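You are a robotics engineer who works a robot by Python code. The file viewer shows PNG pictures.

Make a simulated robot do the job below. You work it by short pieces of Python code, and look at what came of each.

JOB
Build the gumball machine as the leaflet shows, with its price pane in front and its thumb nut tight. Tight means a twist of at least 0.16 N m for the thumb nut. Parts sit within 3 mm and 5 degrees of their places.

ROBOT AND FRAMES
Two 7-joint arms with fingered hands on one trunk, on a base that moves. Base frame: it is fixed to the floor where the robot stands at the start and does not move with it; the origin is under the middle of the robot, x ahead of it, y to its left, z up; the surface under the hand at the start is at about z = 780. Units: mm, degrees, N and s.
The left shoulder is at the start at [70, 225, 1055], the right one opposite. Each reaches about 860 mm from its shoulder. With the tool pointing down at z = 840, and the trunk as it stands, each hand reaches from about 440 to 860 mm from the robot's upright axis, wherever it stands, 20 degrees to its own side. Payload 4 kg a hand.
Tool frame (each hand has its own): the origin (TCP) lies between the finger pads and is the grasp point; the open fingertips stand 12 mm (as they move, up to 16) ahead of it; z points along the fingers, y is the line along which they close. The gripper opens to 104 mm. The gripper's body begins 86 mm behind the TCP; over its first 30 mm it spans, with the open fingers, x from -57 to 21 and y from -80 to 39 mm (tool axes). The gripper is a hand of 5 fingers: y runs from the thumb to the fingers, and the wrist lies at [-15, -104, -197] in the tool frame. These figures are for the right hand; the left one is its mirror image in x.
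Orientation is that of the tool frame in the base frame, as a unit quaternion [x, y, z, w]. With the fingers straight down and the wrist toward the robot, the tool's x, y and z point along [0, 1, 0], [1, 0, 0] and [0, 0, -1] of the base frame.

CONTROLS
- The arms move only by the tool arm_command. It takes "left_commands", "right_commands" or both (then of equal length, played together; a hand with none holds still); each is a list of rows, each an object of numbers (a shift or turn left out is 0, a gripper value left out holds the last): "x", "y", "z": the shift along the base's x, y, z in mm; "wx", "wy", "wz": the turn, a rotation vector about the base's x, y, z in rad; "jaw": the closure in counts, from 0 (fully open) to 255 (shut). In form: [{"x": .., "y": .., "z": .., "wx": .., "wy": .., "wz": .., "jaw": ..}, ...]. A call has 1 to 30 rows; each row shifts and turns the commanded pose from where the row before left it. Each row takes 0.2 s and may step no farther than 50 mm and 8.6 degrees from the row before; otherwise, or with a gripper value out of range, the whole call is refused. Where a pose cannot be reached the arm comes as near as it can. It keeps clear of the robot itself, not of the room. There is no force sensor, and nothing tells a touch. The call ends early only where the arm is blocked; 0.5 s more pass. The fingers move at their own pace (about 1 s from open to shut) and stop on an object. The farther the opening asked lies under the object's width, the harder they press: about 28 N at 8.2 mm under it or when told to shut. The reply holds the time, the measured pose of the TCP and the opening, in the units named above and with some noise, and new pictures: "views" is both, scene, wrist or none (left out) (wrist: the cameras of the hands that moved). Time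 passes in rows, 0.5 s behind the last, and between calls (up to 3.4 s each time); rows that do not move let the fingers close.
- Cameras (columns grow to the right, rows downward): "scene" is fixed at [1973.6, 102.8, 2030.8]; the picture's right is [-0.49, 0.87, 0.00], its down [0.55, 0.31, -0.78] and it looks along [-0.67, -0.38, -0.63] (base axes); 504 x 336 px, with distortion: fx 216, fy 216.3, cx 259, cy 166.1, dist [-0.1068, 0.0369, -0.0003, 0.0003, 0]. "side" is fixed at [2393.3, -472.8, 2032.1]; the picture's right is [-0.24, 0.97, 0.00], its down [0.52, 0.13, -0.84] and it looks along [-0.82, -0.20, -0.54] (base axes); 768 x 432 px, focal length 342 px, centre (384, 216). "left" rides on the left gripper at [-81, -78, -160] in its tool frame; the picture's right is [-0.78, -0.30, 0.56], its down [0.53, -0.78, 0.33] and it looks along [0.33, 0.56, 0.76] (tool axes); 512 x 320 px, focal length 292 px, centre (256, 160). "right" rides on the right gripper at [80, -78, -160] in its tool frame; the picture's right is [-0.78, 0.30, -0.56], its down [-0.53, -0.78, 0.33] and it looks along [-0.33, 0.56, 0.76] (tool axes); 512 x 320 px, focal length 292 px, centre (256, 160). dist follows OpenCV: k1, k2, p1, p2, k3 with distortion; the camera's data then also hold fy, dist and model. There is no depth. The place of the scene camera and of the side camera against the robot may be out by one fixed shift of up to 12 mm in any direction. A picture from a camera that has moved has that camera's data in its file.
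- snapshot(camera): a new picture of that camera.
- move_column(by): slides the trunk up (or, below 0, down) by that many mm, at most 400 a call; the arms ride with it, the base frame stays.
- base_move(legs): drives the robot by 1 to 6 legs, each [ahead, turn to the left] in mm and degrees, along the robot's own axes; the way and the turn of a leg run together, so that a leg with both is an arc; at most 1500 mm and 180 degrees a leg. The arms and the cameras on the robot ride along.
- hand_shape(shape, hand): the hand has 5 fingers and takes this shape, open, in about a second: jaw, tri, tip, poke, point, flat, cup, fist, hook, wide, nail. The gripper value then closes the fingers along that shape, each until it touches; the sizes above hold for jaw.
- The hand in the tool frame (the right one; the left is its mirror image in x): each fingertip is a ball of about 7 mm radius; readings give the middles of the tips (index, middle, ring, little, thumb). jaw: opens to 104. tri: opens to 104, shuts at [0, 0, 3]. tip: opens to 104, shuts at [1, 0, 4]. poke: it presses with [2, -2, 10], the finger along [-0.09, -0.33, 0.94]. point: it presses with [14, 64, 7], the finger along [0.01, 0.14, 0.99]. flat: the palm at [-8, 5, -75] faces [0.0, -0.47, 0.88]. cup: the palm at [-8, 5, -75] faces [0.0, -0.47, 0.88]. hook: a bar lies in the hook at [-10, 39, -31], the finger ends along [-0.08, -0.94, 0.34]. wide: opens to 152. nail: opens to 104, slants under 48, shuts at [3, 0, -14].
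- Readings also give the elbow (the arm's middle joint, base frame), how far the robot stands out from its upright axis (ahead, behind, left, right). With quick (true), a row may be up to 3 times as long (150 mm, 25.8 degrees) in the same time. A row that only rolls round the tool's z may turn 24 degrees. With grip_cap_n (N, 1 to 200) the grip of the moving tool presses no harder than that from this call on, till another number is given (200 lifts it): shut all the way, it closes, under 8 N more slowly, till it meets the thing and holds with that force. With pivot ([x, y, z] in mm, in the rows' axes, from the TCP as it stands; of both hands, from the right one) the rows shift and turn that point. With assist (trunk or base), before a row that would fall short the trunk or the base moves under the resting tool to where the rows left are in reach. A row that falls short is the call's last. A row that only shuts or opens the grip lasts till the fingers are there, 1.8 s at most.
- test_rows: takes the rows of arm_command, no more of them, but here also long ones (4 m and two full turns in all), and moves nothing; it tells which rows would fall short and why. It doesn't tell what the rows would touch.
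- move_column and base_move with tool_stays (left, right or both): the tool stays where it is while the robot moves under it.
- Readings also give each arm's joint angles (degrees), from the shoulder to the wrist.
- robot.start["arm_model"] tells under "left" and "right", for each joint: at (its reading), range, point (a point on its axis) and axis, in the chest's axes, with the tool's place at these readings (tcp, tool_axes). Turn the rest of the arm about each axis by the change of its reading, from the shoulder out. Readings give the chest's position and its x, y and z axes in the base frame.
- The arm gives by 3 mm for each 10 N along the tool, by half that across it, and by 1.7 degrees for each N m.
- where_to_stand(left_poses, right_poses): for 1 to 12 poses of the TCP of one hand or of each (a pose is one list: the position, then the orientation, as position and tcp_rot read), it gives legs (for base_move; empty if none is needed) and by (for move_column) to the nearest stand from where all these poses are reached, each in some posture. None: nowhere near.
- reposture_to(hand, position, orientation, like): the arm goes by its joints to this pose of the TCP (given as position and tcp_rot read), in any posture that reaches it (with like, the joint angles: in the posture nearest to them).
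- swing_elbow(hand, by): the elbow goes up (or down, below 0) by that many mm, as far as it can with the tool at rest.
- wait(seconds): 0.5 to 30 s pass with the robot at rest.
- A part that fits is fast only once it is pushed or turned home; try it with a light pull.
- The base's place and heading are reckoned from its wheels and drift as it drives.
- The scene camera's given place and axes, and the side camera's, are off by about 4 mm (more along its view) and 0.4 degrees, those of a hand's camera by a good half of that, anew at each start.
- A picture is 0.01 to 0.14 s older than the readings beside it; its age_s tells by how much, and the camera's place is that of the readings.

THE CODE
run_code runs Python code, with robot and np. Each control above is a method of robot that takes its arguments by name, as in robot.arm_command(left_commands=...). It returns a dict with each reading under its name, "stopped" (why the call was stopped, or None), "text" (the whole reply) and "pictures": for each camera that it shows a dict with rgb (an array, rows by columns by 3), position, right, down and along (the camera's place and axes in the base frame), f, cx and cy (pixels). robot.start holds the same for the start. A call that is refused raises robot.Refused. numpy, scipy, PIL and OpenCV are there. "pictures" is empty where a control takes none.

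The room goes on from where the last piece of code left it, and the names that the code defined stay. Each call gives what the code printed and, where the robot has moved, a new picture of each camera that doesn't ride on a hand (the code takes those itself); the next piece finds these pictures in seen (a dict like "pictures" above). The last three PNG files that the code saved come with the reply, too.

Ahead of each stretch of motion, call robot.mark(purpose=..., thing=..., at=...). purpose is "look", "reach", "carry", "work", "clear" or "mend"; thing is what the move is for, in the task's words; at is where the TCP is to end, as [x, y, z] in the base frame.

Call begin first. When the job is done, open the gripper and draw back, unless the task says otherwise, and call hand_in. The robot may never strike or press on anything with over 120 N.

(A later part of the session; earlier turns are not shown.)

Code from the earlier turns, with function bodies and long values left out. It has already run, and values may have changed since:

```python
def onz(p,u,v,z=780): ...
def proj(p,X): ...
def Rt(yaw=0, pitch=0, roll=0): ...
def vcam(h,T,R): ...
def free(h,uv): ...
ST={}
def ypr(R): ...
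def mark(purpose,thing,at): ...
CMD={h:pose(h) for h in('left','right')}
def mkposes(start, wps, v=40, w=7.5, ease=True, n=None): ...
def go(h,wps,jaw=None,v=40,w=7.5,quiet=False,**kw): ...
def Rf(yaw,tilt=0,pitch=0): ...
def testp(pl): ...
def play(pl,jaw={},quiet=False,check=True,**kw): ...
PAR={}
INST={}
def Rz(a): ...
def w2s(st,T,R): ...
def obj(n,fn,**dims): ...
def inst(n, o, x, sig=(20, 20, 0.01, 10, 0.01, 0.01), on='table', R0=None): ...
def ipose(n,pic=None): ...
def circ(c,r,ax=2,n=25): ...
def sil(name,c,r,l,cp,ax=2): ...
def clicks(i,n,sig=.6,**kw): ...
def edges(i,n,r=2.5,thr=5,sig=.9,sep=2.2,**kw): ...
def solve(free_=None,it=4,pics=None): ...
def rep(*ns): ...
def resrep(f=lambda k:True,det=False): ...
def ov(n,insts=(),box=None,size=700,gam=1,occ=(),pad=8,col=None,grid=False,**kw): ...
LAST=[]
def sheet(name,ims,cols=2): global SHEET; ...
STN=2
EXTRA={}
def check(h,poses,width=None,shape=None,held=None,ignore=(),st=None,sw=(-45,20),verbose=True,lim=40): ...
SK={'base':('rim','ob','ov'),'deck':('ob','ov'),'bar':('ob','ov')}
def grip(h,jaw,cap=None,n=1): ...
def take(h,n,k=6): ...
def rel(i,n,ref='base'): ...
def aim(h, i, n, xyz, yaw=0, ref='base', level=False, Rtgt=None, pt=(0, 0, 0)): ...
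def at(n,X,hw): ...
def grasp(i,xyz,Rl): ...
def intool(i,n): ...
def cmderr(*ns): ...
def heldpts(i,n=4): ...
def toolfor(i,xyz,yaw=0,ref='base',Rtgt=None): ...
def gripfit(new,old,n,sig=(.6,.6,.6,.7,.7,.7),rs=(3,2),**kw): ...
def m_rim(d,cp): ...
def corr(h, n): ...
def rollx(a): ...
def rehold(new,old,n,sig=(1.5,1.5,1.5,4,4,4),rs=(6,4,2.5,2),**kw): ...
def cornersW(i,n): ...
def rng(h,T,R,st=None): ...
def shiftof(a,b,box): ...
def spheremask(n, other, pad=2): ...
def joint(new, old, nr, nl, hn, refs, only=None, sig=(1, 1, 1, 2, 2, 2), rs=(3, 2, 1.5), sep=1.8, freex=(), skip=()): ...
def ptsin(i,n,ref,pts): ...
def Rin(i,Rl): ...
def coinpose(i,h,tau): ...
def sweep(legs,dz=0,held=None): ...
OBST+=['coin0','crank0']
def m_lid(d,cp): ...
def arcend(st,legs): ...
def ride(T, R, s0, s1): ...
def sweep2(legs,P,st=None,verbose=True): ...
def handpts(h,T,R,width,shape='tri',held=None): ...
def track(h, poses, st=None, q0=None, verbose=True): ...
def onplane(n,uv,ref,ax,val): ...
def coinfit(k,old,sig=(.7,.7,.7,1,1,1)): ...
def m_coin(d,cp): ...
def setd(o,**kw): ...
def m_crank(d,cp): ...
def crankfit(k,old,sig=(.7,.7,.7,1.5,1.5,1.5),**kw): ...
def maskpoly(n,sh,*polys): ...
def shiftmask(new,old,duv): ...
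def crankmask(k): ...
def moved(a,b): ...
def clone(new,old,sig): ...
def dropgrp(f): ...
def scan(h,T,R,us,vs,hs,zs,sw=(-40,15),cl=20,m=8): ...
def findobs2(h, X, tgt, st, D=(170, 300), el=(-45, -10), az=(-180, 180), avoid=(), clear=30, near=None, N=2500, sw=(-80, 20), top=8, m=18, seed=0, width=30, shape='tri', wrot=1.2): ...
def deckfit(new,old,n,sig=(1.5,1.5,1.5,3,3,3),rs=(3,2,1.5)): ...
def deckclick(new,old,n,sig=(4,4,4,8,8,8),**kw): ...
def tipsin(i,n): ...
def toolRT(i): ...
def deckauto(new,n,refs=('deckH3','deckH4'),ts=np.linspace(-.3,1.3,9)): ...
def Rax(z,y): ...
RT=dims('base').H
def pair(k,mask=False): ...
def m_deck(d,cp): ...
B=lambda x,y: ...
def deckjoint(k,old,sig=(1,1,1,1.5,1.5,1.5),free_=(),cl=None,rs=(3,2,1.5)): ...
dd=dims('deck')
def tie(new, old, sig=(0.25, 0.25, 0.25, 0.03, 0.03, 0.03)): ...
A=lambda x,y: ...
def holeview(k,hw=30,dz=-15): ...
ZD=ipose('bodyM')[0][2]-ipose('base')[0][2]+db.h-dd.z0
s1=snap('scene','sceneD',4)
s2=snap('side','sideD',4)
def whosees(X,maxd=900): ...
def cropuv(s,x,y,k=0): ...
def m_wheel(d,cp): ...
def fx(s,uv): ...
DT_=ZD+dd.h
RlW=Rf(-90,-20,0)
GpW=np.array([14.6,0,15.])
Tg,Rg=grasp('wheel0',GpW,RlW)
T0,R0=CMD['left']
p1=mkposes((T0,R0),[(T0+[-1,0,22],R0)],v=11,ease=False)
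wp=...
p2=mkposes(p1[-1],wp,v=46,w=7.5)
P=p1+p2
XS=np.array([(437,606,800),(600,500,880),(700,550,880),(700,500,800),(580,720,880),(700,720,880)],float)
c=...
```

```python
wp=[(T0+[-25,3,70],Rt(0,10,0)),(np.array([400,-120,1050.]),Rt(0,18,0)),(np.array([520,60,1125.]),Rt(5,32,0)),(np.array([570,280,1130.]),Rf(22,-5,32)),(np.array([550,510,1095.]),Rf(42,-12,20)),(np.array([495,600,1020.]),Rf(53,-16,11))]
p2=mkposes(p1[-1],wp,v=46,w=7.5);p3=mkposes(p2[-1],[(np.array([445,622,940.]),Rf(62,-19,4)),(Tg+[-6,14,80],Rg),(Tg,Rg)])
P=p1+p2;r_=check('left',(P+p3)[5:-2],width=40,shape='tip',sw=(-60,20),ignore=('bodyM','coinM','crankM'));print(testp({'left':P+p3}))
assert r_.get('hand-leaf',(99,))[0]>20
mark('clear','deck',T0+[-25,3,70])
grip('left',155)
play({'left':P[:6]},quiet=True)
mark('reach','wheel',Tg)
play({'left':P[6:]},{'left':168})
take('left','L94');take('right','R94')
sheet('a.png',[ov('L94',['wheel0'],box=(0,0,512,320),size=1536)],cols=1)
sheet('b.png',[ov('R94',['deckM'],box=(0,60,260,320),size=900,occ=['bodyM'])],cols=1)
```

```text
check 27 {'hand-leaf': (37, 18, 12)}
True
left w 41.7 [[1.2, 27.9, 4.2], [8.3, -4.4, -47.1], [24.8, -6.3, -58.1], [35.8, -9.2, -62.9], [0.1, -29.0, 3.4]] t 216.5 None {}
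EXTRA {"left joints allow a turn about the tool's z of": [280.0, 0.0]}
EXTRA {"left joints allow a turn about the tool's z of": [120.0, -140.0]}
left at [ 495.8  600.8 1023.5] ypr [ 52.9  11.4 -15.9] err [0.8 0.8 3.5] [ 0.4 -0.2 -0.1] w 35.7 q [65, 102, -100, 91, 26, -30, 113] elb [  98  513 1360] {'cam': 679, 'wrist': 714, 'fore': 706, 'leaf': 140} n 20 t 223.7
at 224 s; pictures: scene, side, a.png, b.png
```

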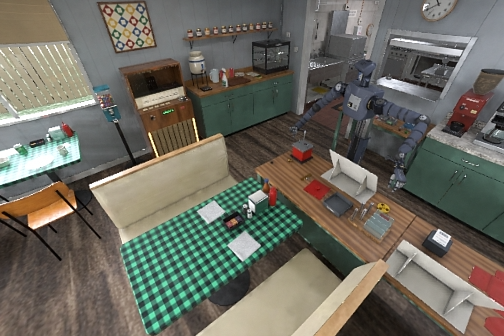

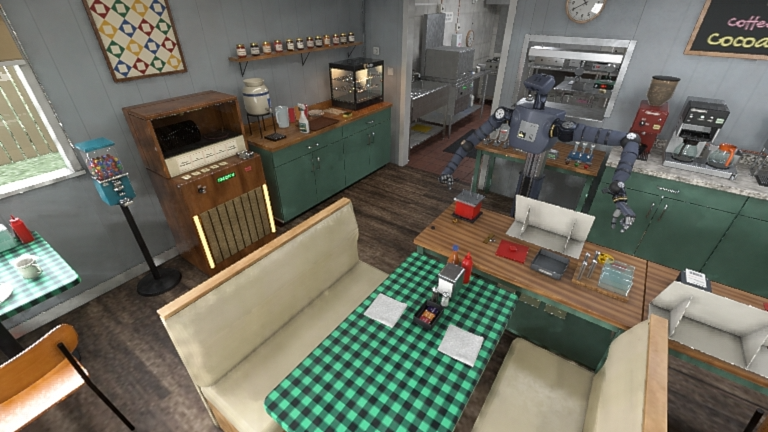

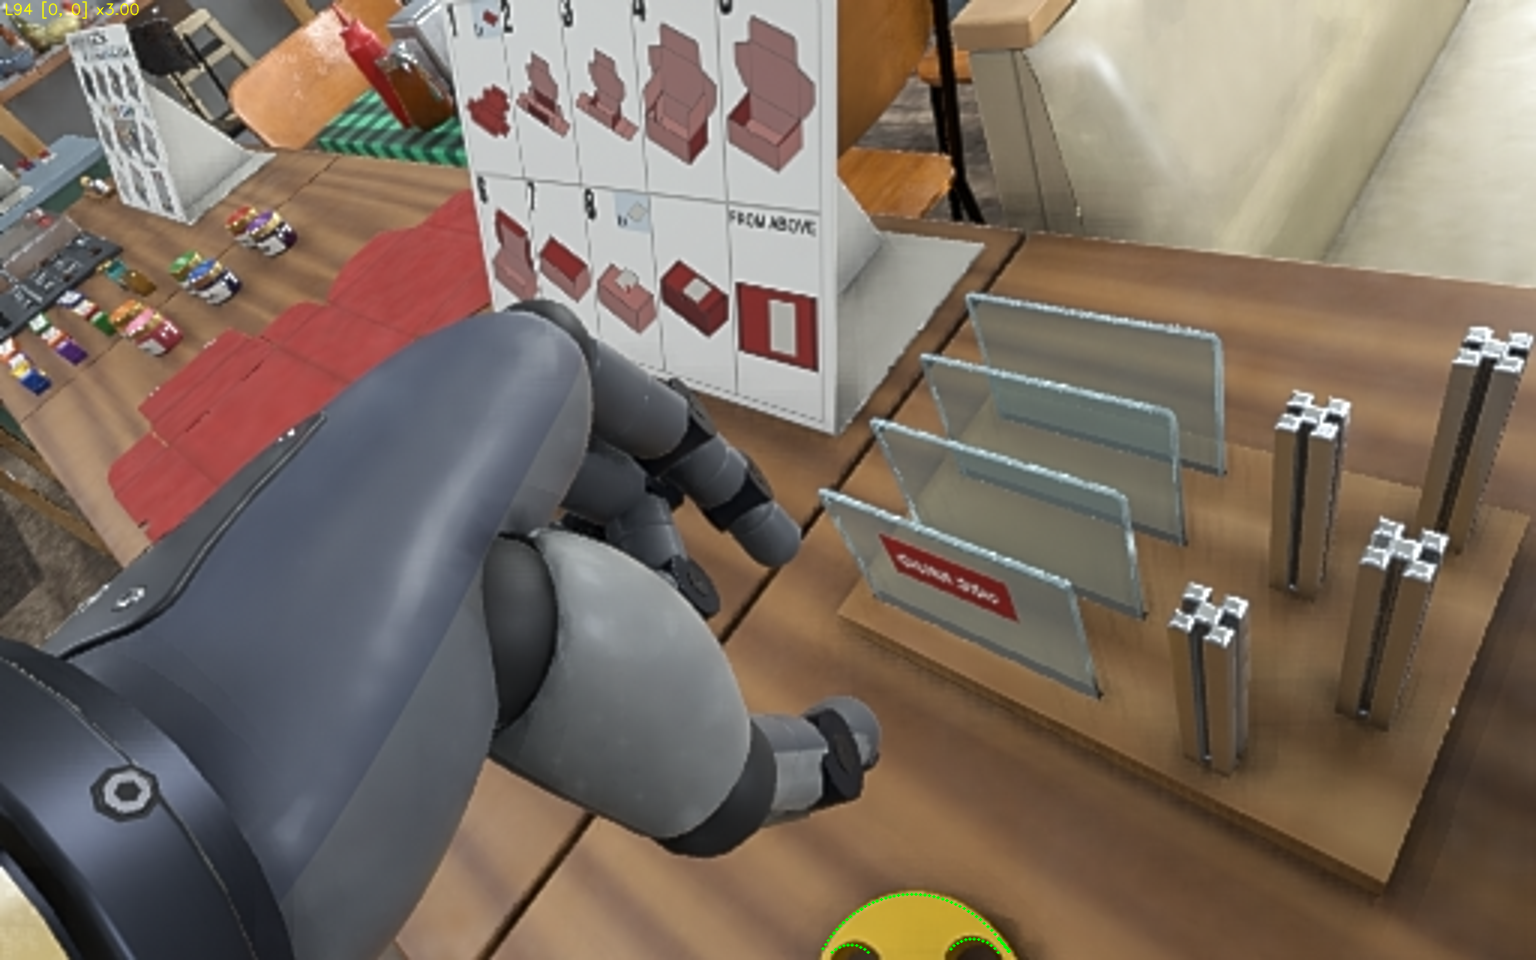

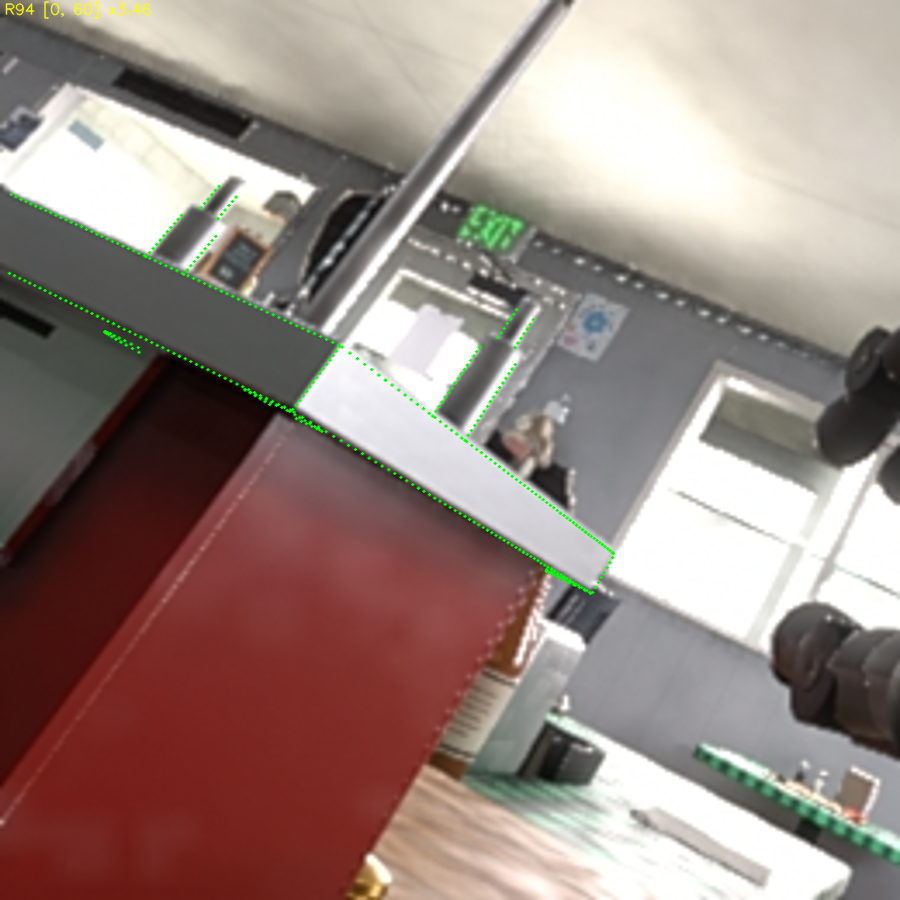

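```python
p3=mkposes(CMD['left'],[(np.array([445,622,940.]),Rf(62,-19,4)),(Tg+[-3,6,55],Rg)],v=42)
check('left',p3,width=36,shape='tip',sw=(-60,20))
play({'left':p3})
take('left','L95')
for r_ in(6,4,2.5,2):
    for n in('L95','L94'): edges('wheel0',n,r=r_,sep=1.5,skip=('u',))
    solve(['p_wheel0','d_wheel','pic_L95','pic_L94'],it=2)
rep('p_wheel0','d_wheel','pic_L95','pic_L94');resrep(lambda k:k[0]=='wheel0',det=True)
sheet('a.png',[ov('L95',[],box=(0,0,512,320),size=1536)],cols=1)
sheet('b.png',[ov('L95',['wheel0'],size=800),ov('L95',[],box=LAST[-1][0],size=800)],cols=2)
```

```text
check 6 {}
EXTRA {"left joints allow a turn about the tool's z of": [0.0, -100.0]}
left at [422.7 619.1 854.1] ypr [ 66.7   0.  -19.8] err [-3.   2.1  4. ] [0.1 0.1 0.3] w 35.8 q [35, 86, -101, 74, -3, -21, 174] elb [ 164  499 1306] {'cam': 721, 'wrist': 739, 'fore': 724, 'leaf': 135} n 6 t 226.3
p_wheel0 [439.44 607.5    0.   156.73   0.     0.  ] +- [0.53 0.61 0.01 0.18 0.01 0.01]
d_wheel r=43.92(0.21) h=15.61(0.91) hr=11.89(0.11) hh=11.67(0.40) br=4.60(0.15) px=27.91(0.14) pr=12.25(0.08)
pic_L95 [-0.08 -0.11  0.11 -0.02 -0.02  0.  ] +- [0.54 0.55 0.65 0.09 0.09 0.09]
pic_L94 [ 0.07  0.11 -0.02  0.01 -0.   -0.  ] +- [0.54 0.55 0.67 0.08 0.09 0.09]
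('wheel0', 'L95', 'e') {'top': (0.01, 172), 'bot': (0.0, 40), 'hub': (0.08, 46), 'foot': (-0.02, 21), 'bore': (0.01, 23), 'pF': (-0.01, 62), 'pL': (-0.03, 61), 'pR': (-0.02, 49)}
('wheel0', 'L94', 'e') {'top': (-0.03, 52), 'pF': (0.08, 15), 'pR': (0.13, 11)}
at 226 s; pictures: scene, side, a.png, b.png
```

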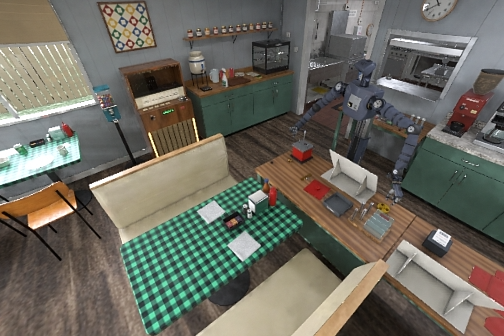

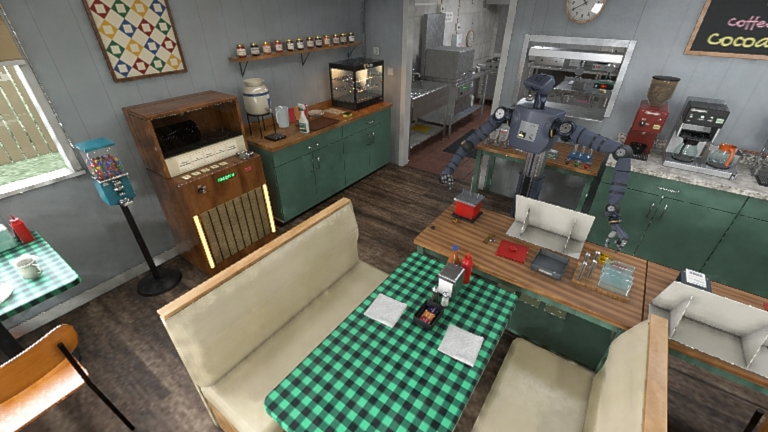

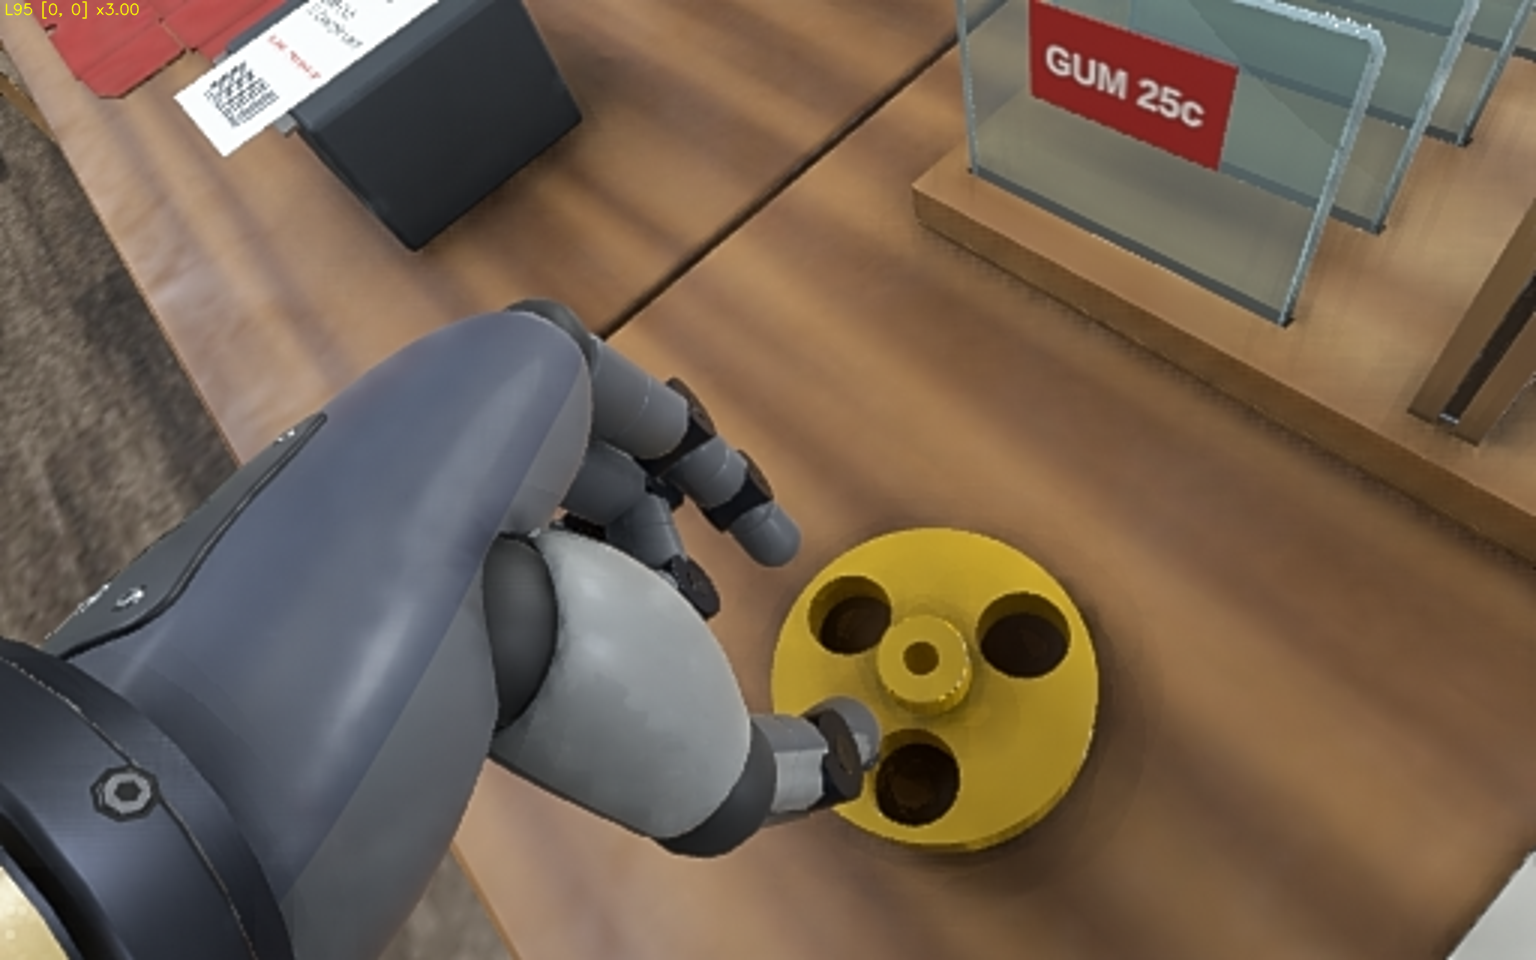

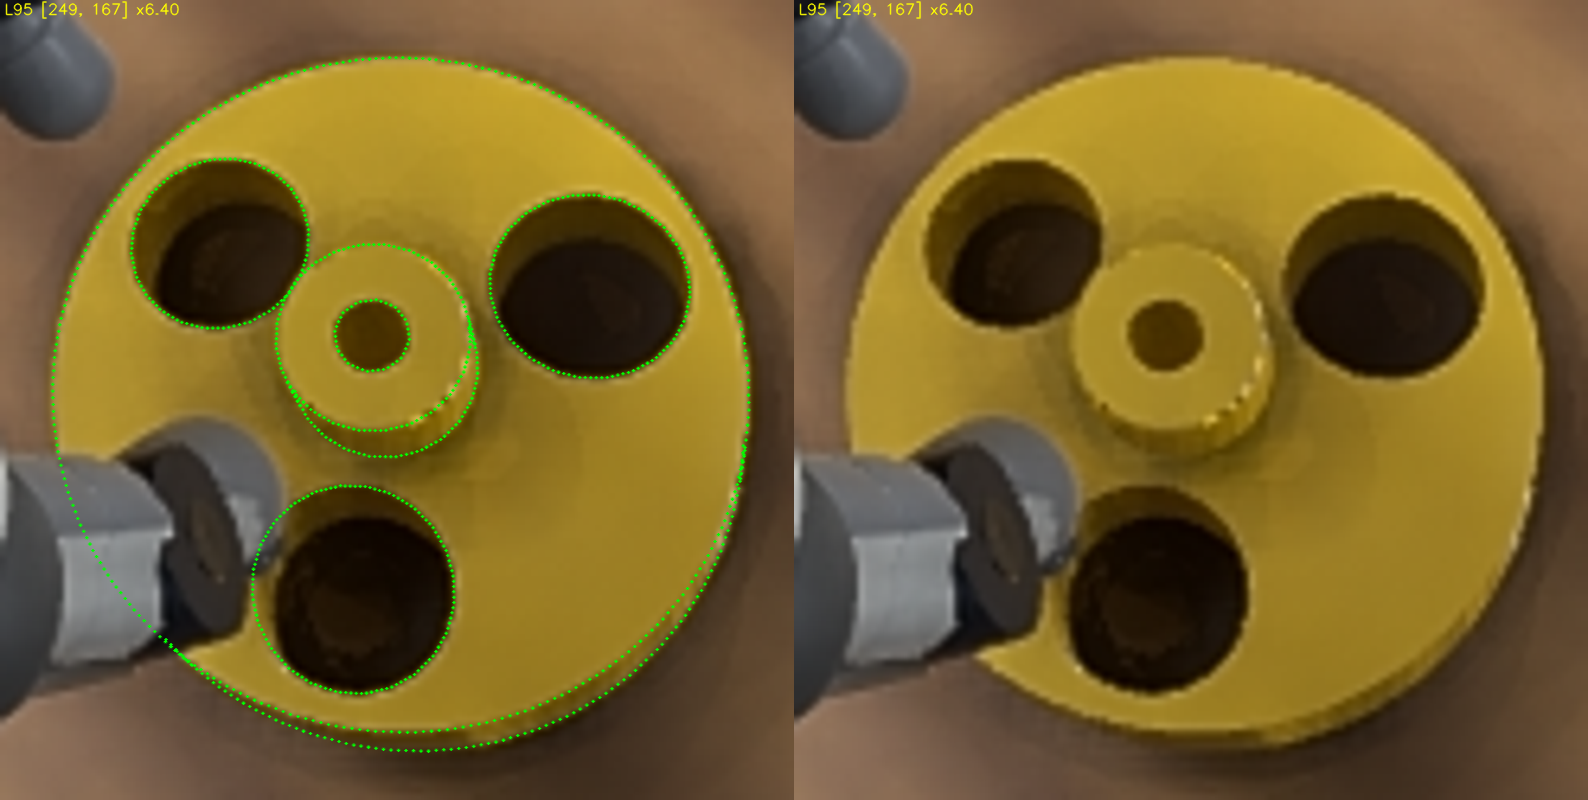

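```python
GpW=np.array([14.8,0,13.3]);Tg,Rg=grasp('wheel0',GpW,RlW);cr=corr('left','L95');print(Tg,cr)
p=mkposes(CMD['left'],[(Tg+cr+[-1,2,22],Rg),(Tg+cr,Rg)],v=22)
play({'left':p},{'left':174})
take('left','L96')
for r_ in(3,2): edges('wheel0','L96',r=r_,sep=1.5,skip=('u',));solve(['p_wheel0','d_wheel','pic_L95','pic_L94','pic_L96'],it=2)
rep('p_wheel0','d_wheel','pic_L96');print(intool('wheel0','L96'));tipsin('wheel0','L96')
sheet('b.png',[ov('L96',['wheel0'],size=800),ov('L96',[],box=LAST[-1][0],size=800)],cols=2)
```

```text
[431.06 612.69 793.43] [ 2.98 -1.95 -3.44]
EXTRA {"left joints allow a turn about the tool's z of": [0.0, -80.0]}
left at [430.  612.2 792.9] ypr [ 66.6  -0.2 -19.8] err [-4.1  1.5  2.9] [-0.1  0.3  0.4] w 33.7 q [16, 75, -80, 60, -6, -19, 174] elb [ 173  485 1241] {'cam': 715, 'wrist': 732, 'fore': 708, 'leaf': 139} n 4 t 227.6
p_wheel0 [439.41 607.03   0.   156.7    0.     0.  ] +- [0.43 0.46 0.01 0.13 0.01 0.01]
d_wheel r=43.85(0.14) h=15.86(0.45) hr=11.83(0.07) hh=11.80(0.21) br=4.62(0.09) px=27.88(0.10) pr=12.27(0.05)
pic_L96 [ 0.02  0.64  0.23 -0.   -0.03  0.01] +- [0.43 0.44 0.45 0.08 0.09 0.08]
(array([15.22,  0.18, 13.01]), array([-89.57,  -0.15, -19.84]))
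tips in part [array([ 14.2, -24.2,   9.2]), array([13.6, 24.2, 10.2])] world tilt [158.3   0.    0. ]
at 228 s; pictures: scene, side, b.png
```

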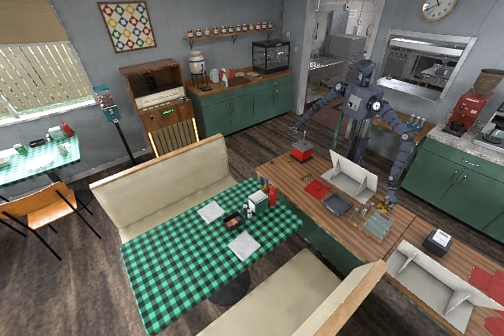

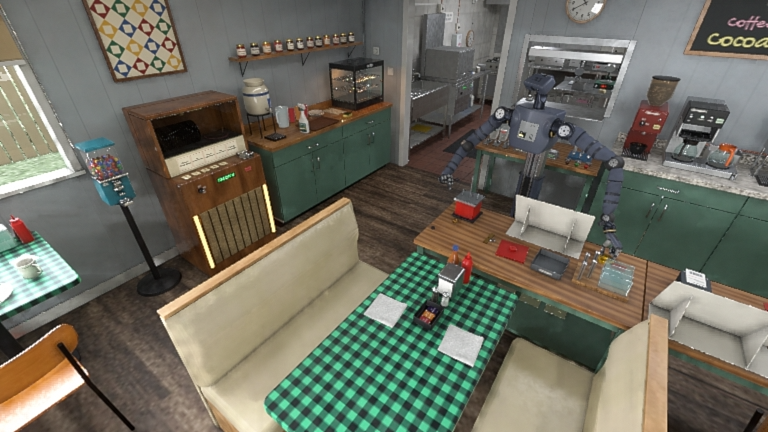

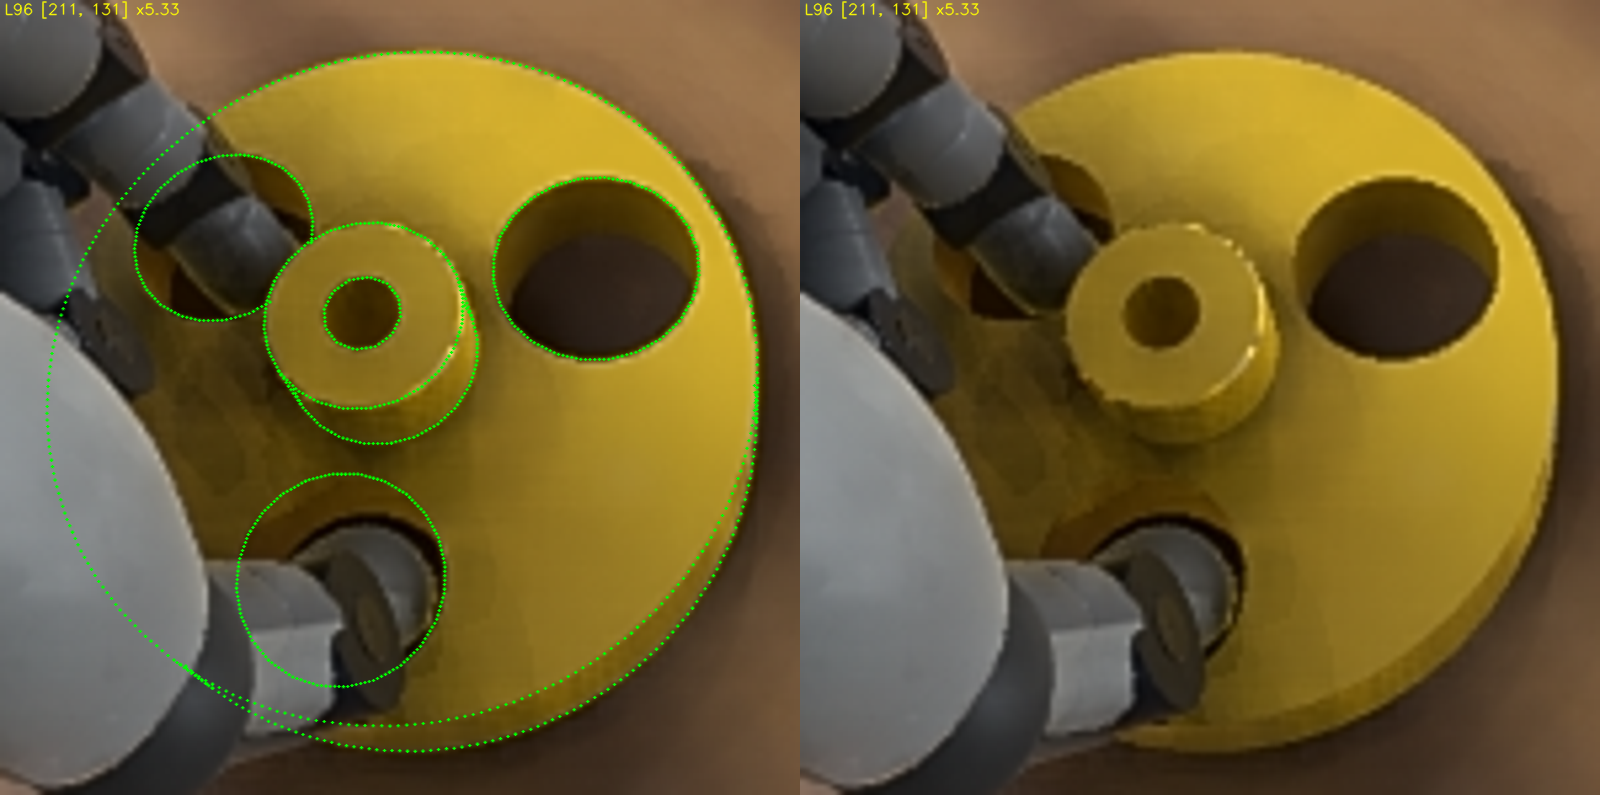

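```python
grip('left',255,cap=24)
Tb,Rb=ipose('base');Tw,Rw=w2s(STN,Tb+Rb@(GpW+[0,0,RT+15]),Rb@RlW)
mark('carry','wheel',w2s(STN,Tb+Rb@(GpW+[0,0,DT_]),Rb)[0])
T0,R0=CMD['left']
go('left',[(T0+[0,0,20],R0),(T0+[5,10,90],Rz(-3)@R0)],v=30)
take('left','L97')
rehold('wheelH','wheel0','L96',sig=(1,1,1,2,2,2),rs=());
for r_ in(6,4,2.5,2): edges('wheelH','L97',r=r_,sep=1.5,skip=('u',));solve(['p_wheelH'],it=2)
print(intool('wheelH','L97'));tipsin('wheelH','L97');resrep(lambda k:k[0]=='wheelH')
sheet('b.png',[ov('L97',['wheelH'],size=800),ov('L97',[],box=LAST[-1][0],size=800)],cols=2)
```

```text
left w 14.0 [[-0.7, 13.0, 4.2], [8.6, -3.8, -52.7], [24.9, -6.9, -60.7], [34.4, -8.1, -66.3], [0.5, -13.9, 1.5]] t 229.3 None {}
EXTRA {"left joints allow a turn about the tool's z of": [0.0, 0.0]}
left at [437.7 623.2 883.5] ypr [ 63.4  -0.2 -19.8] err [-1.3  2.4  3.5] [-0.1  0.3  0.2] w 13.3 q [12, 90, -74, 75, 3, -17, 162] elb [ 160  506 1320] {'cam': 726, 'wrist': 748, 'fore': 733, 'leaf': 129} n 5 t 230.8

TCP in part (array([15.22,  0.18, 13.01]), array([-89.57,  -0.15, -19.84])) rel (array([-37.84, 828.11,   0.  ]), array([158.26,   0.  ,   0.  ]))
(array([15.41, -0.36, 12.22]), array([-87.3 ,  -0.02, -20.93]))
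tips in part [array([ 13.9, -13.4,   8.5]), array([14.7, 13.5, 10.6])] world tilt [152.7  -1.1   0.2]
('wheelH', 'L97', 'e') 449 med|r| 0.11 ;
at 231 s; pictures: scene, side, b.png
```

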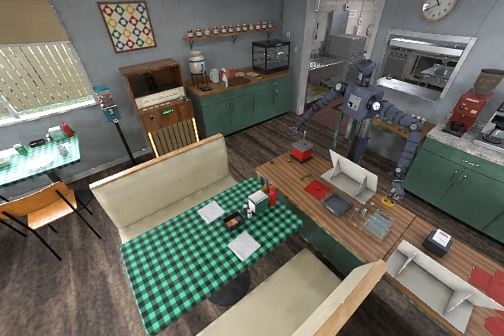

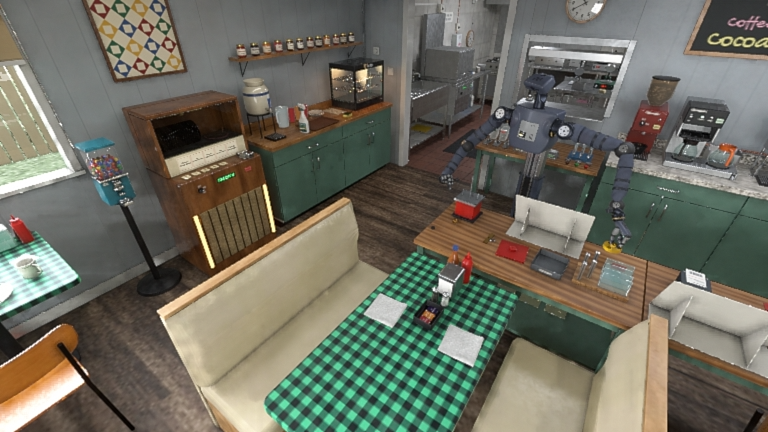

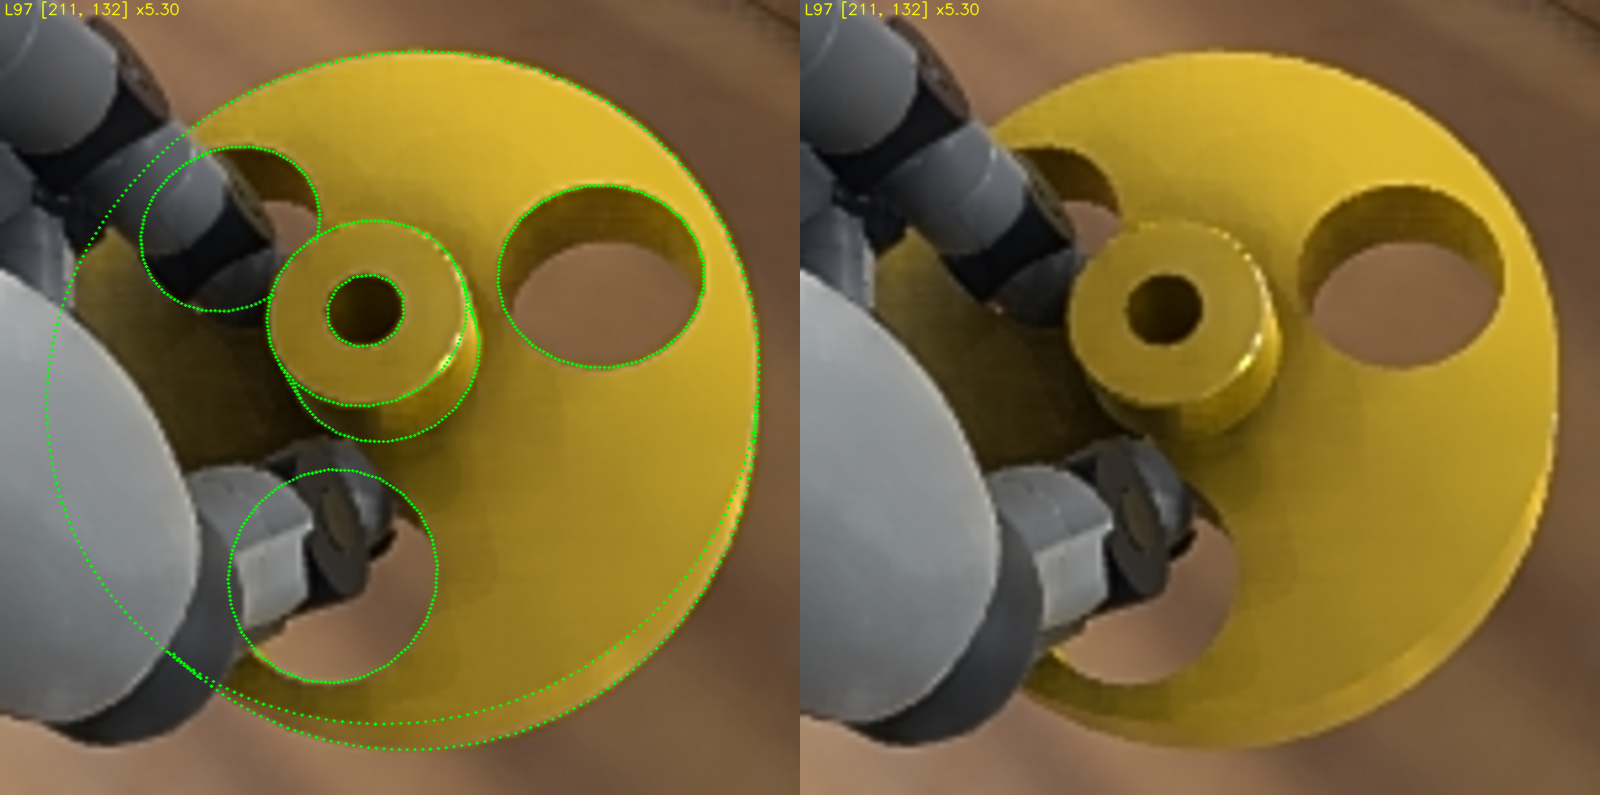

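```python
SK['wheel']=()
Tw,Rw=toolfor('wheelH',[0,0,RT+14]);print(Tw,ypr(Rw))
HP=heldpts('wheelH')
wp=[(np.array([455,625,1000.]),Rf(52,-20,0)),(np.array([520,560,1095.]),Rf(32,-20,4)),(np.array([575,340,1115.]),Rf(0,-20,8)),(np.array([570,80,1120.]),Rf(-45,-20,5)),(np.array([505,-130,1115.]),Rf(-78,-20,0)),(Tw+[0,0,3],Rw)]
pl=mkposes(CMD['left'],wp,v=45,w=7.5);print(len(pl))
check('left',pl,width=14,shape='tip',held=HP,sw=(-60,20))
OBR=(np.array([455,-368,1030.]),Rax([.9,.43,-.06],[0,0,1]))
pr=mkposes(CMD['right'],[OBR],v=15);pr=[CMD['right']]*(len(pl)-len(pr)-4)+pr
print(testp({'left':pl,'right':pr}))
for p in pl[::3]: print(p[0].round(),rng('left',*p))
```

```text
[ 467.1  -223.63 1099.56] [-89.42  -0.02 -20.93]
26
check 26 {'held-rack': (38, 0, ''), 'held-leaf': (29, 5, ''), 'held-base': (20, 24, ''), 'hand-base': (22, 25, 16)}
True
[440. 622. 902.] sw -128..36 best 53 at -61 q=[-9, 30, 54, 76, 26, -55, 29]
[ 466.  619. 1027.] sw -128..0 best 47 at -53 q=[-14, 44, 55, 83, 44, -67, 22]
[ 528.  543. 1099.] sw -122..-2 best 49 at -40 q=[-16, 56, 46, 86, 60, -65, 20]
[ 566.  419. 1112.] sw -123..-3 best 50 at -33 q=[-9, 61, 30, 93, 68, -61, 18]
[ 575.  291. 1117.] sw -123..4 best 45 at -40 q=[8, 55, 14, 99, 69, -68, 11]
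[ 573.  166. 1119.] sw -106..20 best 47 at -31 q=[31, 57, -17, 96, 81, -66, 4]
[ 565.   40. 1120.] sw -98..29 best 56 at -8 q=[73, 55, -73, 87, 105, -53, -8]
[ 523.  -83. 1117.] sw -98..29 best 55 at -8 q=[78, 36, -80, 79, 109, -59, -15]
[ 476. -204. 1106.] sw -99..27 best 37 at -2 q=[84, 15, -90, 63, 120, -61, -28]
at 231 s; pictures: scene, side
```

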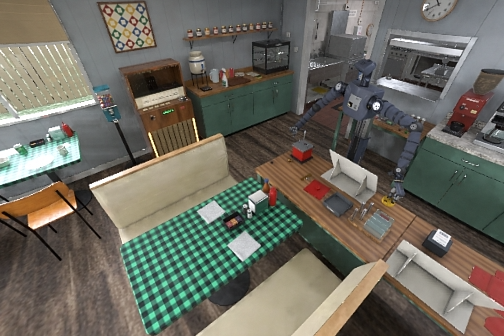

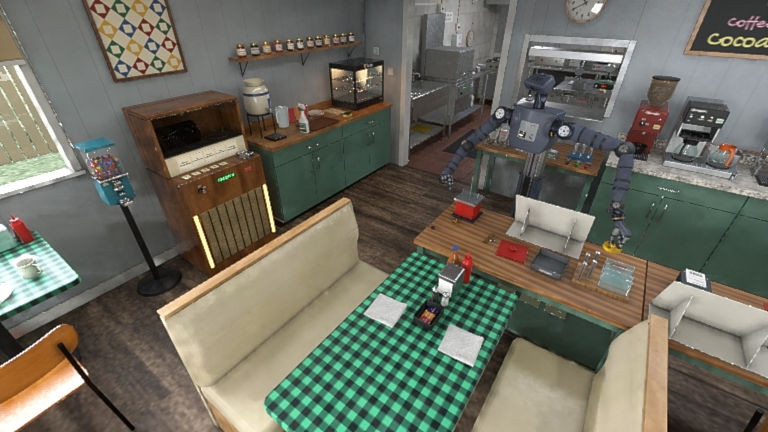

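```python
wp[-1]=(Tw+[0,0,-3],Rw);pl=mkposes(CMD['left'],wp,v=45,w=7.5)
dn=[(Tw+[0,0,-z],Rw) for z in(50,100,170)]
assert testp({'left':pl+dn})
play({'left':pl,'right':pr[:len(pl)]})
pair(98)
def partjoint(i,k,old,refs,hn='L',sig=(1,1,1,2,2,2),rs=(4,2.5,2,1.5),free_=(),skip={},sep=1.5,cl={}):
    nl,nr='L%d'%k,'R%d'%k;T,R=toolRT(old);dropgrp(lambda q:q[0]==i);inst(i,INST[old]['o'],[*T,0,0,0],sig,on='@%s%d'%(hn,k),R0=R)
    for n,c in cl.items(): clicks(i,n,**c)
    if cl: solve(['p_'+i,'pic_'+nr,'pic_'+nl],it=3)
    for r_ in rs:
        for n in(nl,nr):
            edges(i,n,r=r_,occ=list(refs),sep=sep,skip=skip.get(n[0],()))
            for j,kw in refs.items(): edges(j,n,r=max(r_,2),occ=[i]+[q for q in OBST if q!=j],**kw)
        solve(['p_'+i,'pic_'+nr,'pic_'+nl,*free_],it=2)
    resrep(lambda q:q[1] in(nl,nr));rep('pic_'+nl,'pic_'+nr,'p_'+i);n=hn+str(k)
    p,a=rel(i,n);print('rel base',p.round(2),'ypr',a.round(2));cmderr(n)
RF2={'base':dict(only=('rod','thr')),'deckM':dict(skip=('u',))}
partjoint('wheel98',98,'wheelH',RF2)
X=ipose('base')[0]+[0,0,RT]
sheet('a.png',[ov('L98',['wheel98','deckM','base'],box=(200,0,512,320),size=800,occ=['wheel98','deckM','bodyM']),ov('R98',['wheel98','deckM','base'],box=(0,0,320,320),size=800,occ=['wheel98','deckM','bodyM'])],cols=2)
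sheet('b.png',[ov('R98',['wheel98','base'],box=at('R98',X,40),size=700,gam=.7),ov('R98',[],box=at('R98',X,40),size=700,gam=.7)],cols=2)
```

```text
EXTRA {"left joints allow a turn about the tool's z of": [30.0, -140.0], "right joints allow a turn about the tool's z of": [80.0, -210.0]}
left at [ 464.5 -219.8 1098.4] ypr [-89.1  -0.3 -20.5] err [-2.6  3.8  1.8] [ 0.3 -0.5  0.3] w 13.2 q [72, 10, -68, 62, 100, -72, -24] elb [ 379  148 1248] {'cam': 184, 'wrist': 88, 'fore': 179, 'leaf': 167} n 26 t 238.0
right at [ 450.9 -369.3 1031. ] ypr [28.1 86.9 -2.4] err [-4.1 -1.3  1. ] [ 0.  -0.4  0.1] w 26.5 q [17, 37, -39, 66, 21, 65, 25] elb [   2 -457 1086] {'cam': 218, 'wrist': 192, 'fore': 255, 'leaf': 495} n 26 t 238.0
('wheel98', 'L98', 'e') 440 med|r| 0.16 ; ('deckM', 'L98', 'e') 122 med|r| 0.14 ; ('wheel98', 'R98', 'e') 414 med|r| 0.16 ; ('base', 'R98', 'e') 146 med|r| 0.33 ; ('deckM', 'R98', 'e') 53 med|r| 0.46 ; 
pic_L98 [ 0.72 -1.54  0.17  0.13  0.08 -0.04] +- [0.22 0.21 0.41 0.07 0.06 0.08]
pic_R98 [-1.04 -0.3   0.5  -0.1  -0.01  0.09] +- [0.34 0.2  0.45 0.06 0.08 0.08]
p_wheel98 [-9.89 -0.42 17.26 -2.19  0.42  0.48] +- [0.06 0.08 0.19 0.14 0.11 0.13]
rel base [ -1.86   1.36 305.66] ypr [ 2.02 -0.81  1.6 ]
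L98 seen-cmd [-1.87  2.04  1.91] [ 0.41 -0.37  0.13] reads [-2.6  3.8  1.8] [-2.5  3.3  1.7]
at 238 s; pictures: scene, side, a.png, b.png
```

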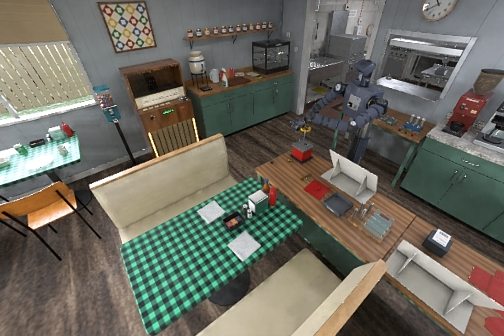

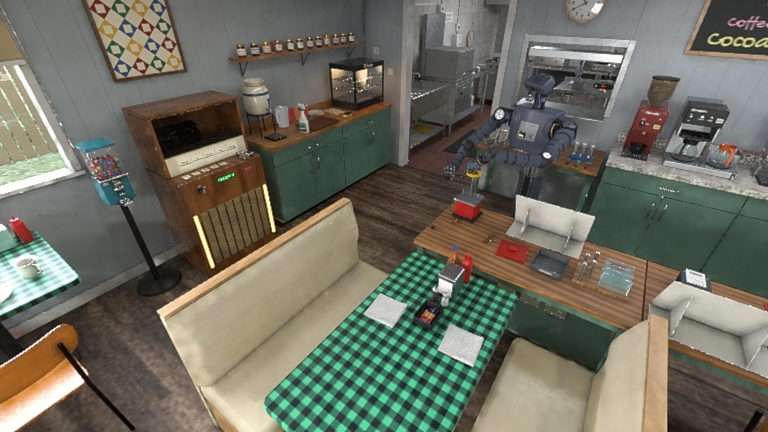

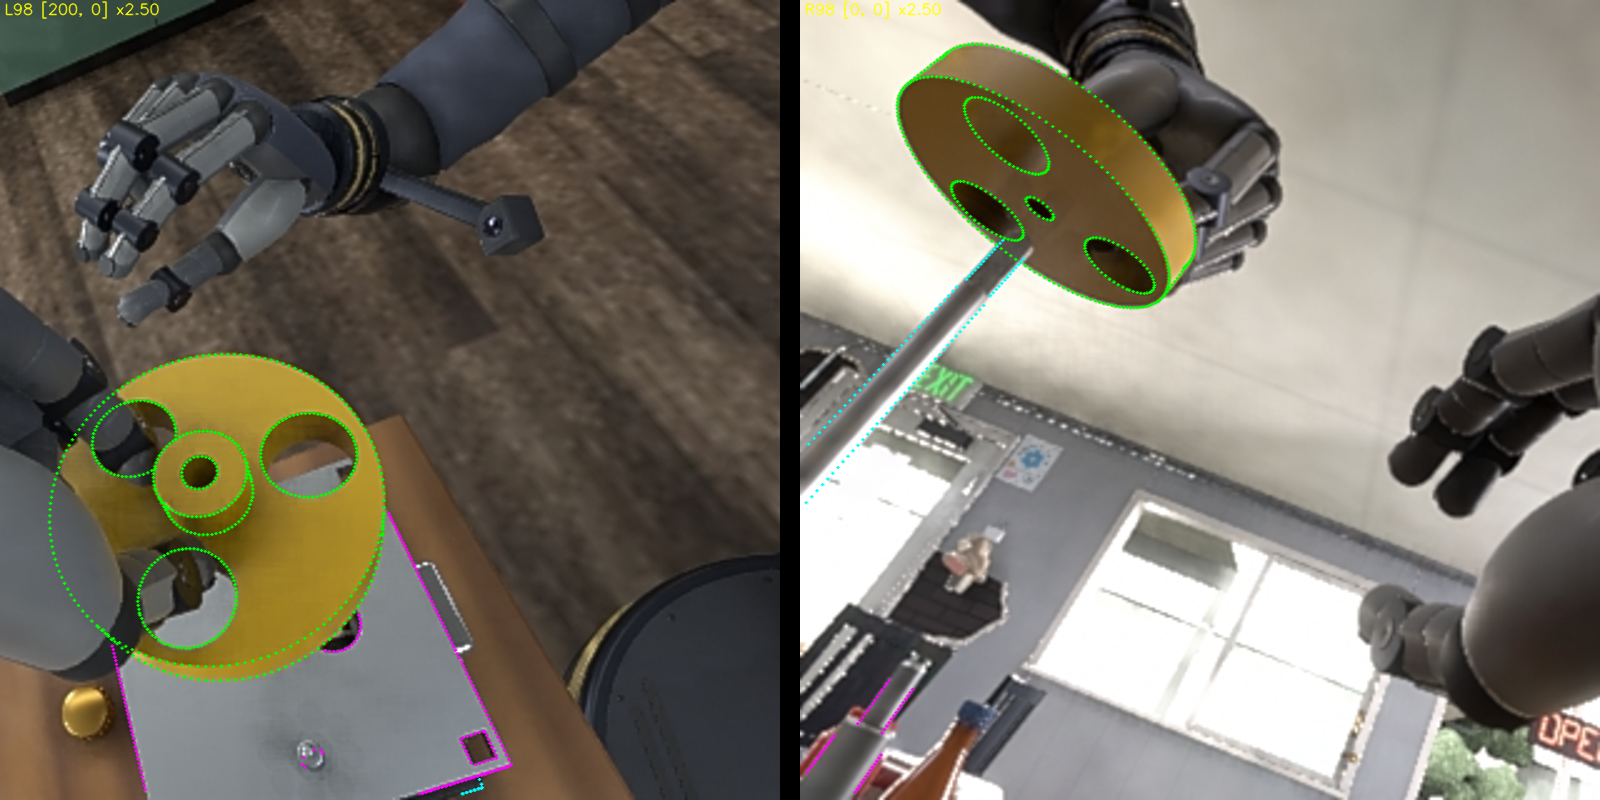

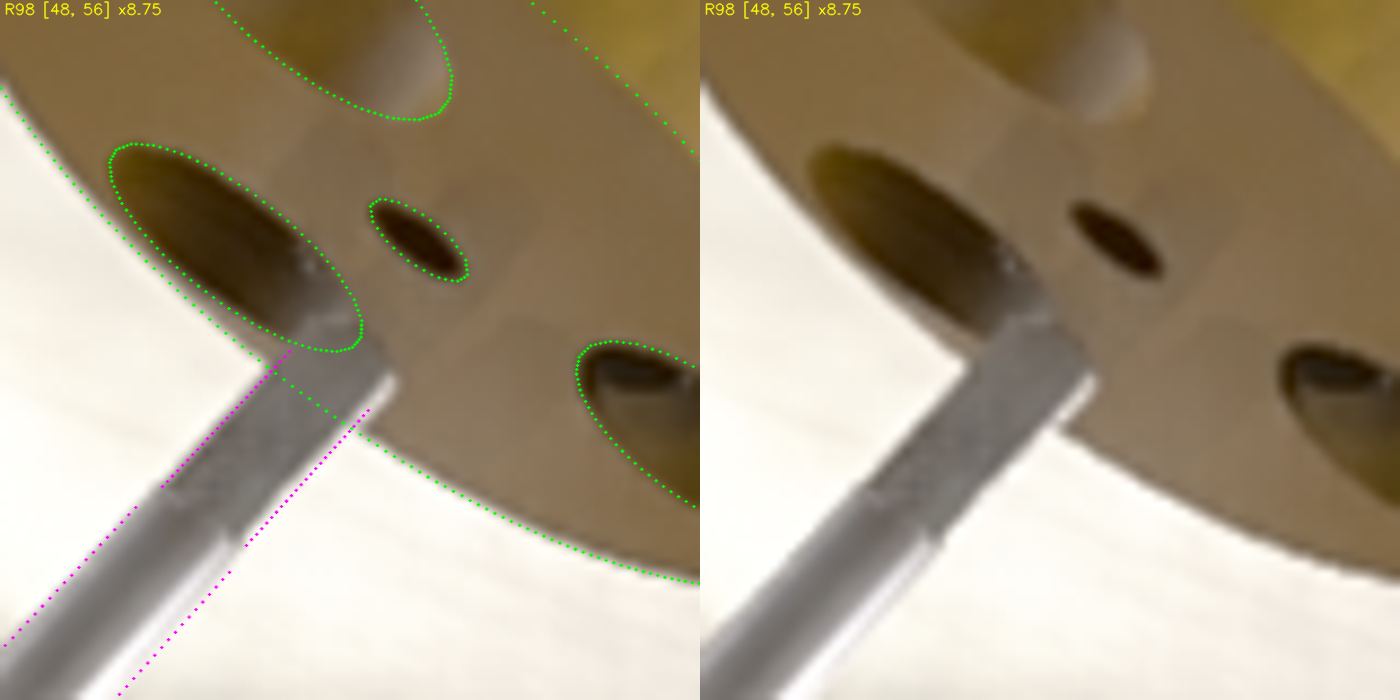

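```python
Tn,Rn=aim('left','wheel98','L98',[0,0,RT+1.5],level=True)
go('left',[(Tn,Rn)],v=7)
pair(99);tie('R99','R98')
partjoint('wheel99',99,'wheel98',RF2)
sheet('b.png',[ov('R99',['wheel99','base'],box=at('R99',X,26),size=700,gam=.7),ov('R99',[],box=at('R99',X,26),size=700,gam=.7)],cols=2)
```

```text
EXTRA {"left joints allow a turn about the tool's z of": [30.0, -140.0]}
left at [ 466.8 -224.5 1087.8] ypr [-91.1   1.6 -21.3] err [-2.2  0.9  2.4] [ 0.  -0.4  0.4] w 13.2 q [71, 8, -67, 58, 101, -73, -29] elb [ 379  137 1242] {'cam': 173, 'wrist': 80, 'fore': 170, 'leaf': 158} n 3 t 238.9
('wheel99', 'L99', 'e') 437 med|r| 0.16 ; ('deckM', 'L99', 'e') 136 med|r| 0.11 ; ('wheel99', 'R99', 'e') 411 med|r| 0.15 ; ('base', 'R99', 'e') 148 med|r| 0.35 ; ('deckM', 'R99', 'e') 55 med|r| 0.62 ; 
pic_L99 [ 0.77 -0.81  0.29  0.12 -0.02 -0.04] +- [0.2  0.18 0.29 0.06 0.06 0.07]
pic_R99 [-1.24 -0.04  0.55 -0.11 -0.01  0.1 ] +- [0.17 0.12 0.22 0.03 0.03 0.03]
p_wheel99 [-9.89 -0.41 17.36 -0.03 -0.07 -0.02] +- [0.06 0.08 0.18 0.14 0.11 0.11]
rel base [  0.35  -1.2  295.62] ypr [ 0.2  -0.03 -0.34]
L99 seen-cmd [-1.43  1.05  2.89] [ 0.11 -0.42  0.29] reads [-2.2  0.9  2.4] [-2.2  2.8  2.8]
at 239 s; pictures: scene, side, b.png
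```

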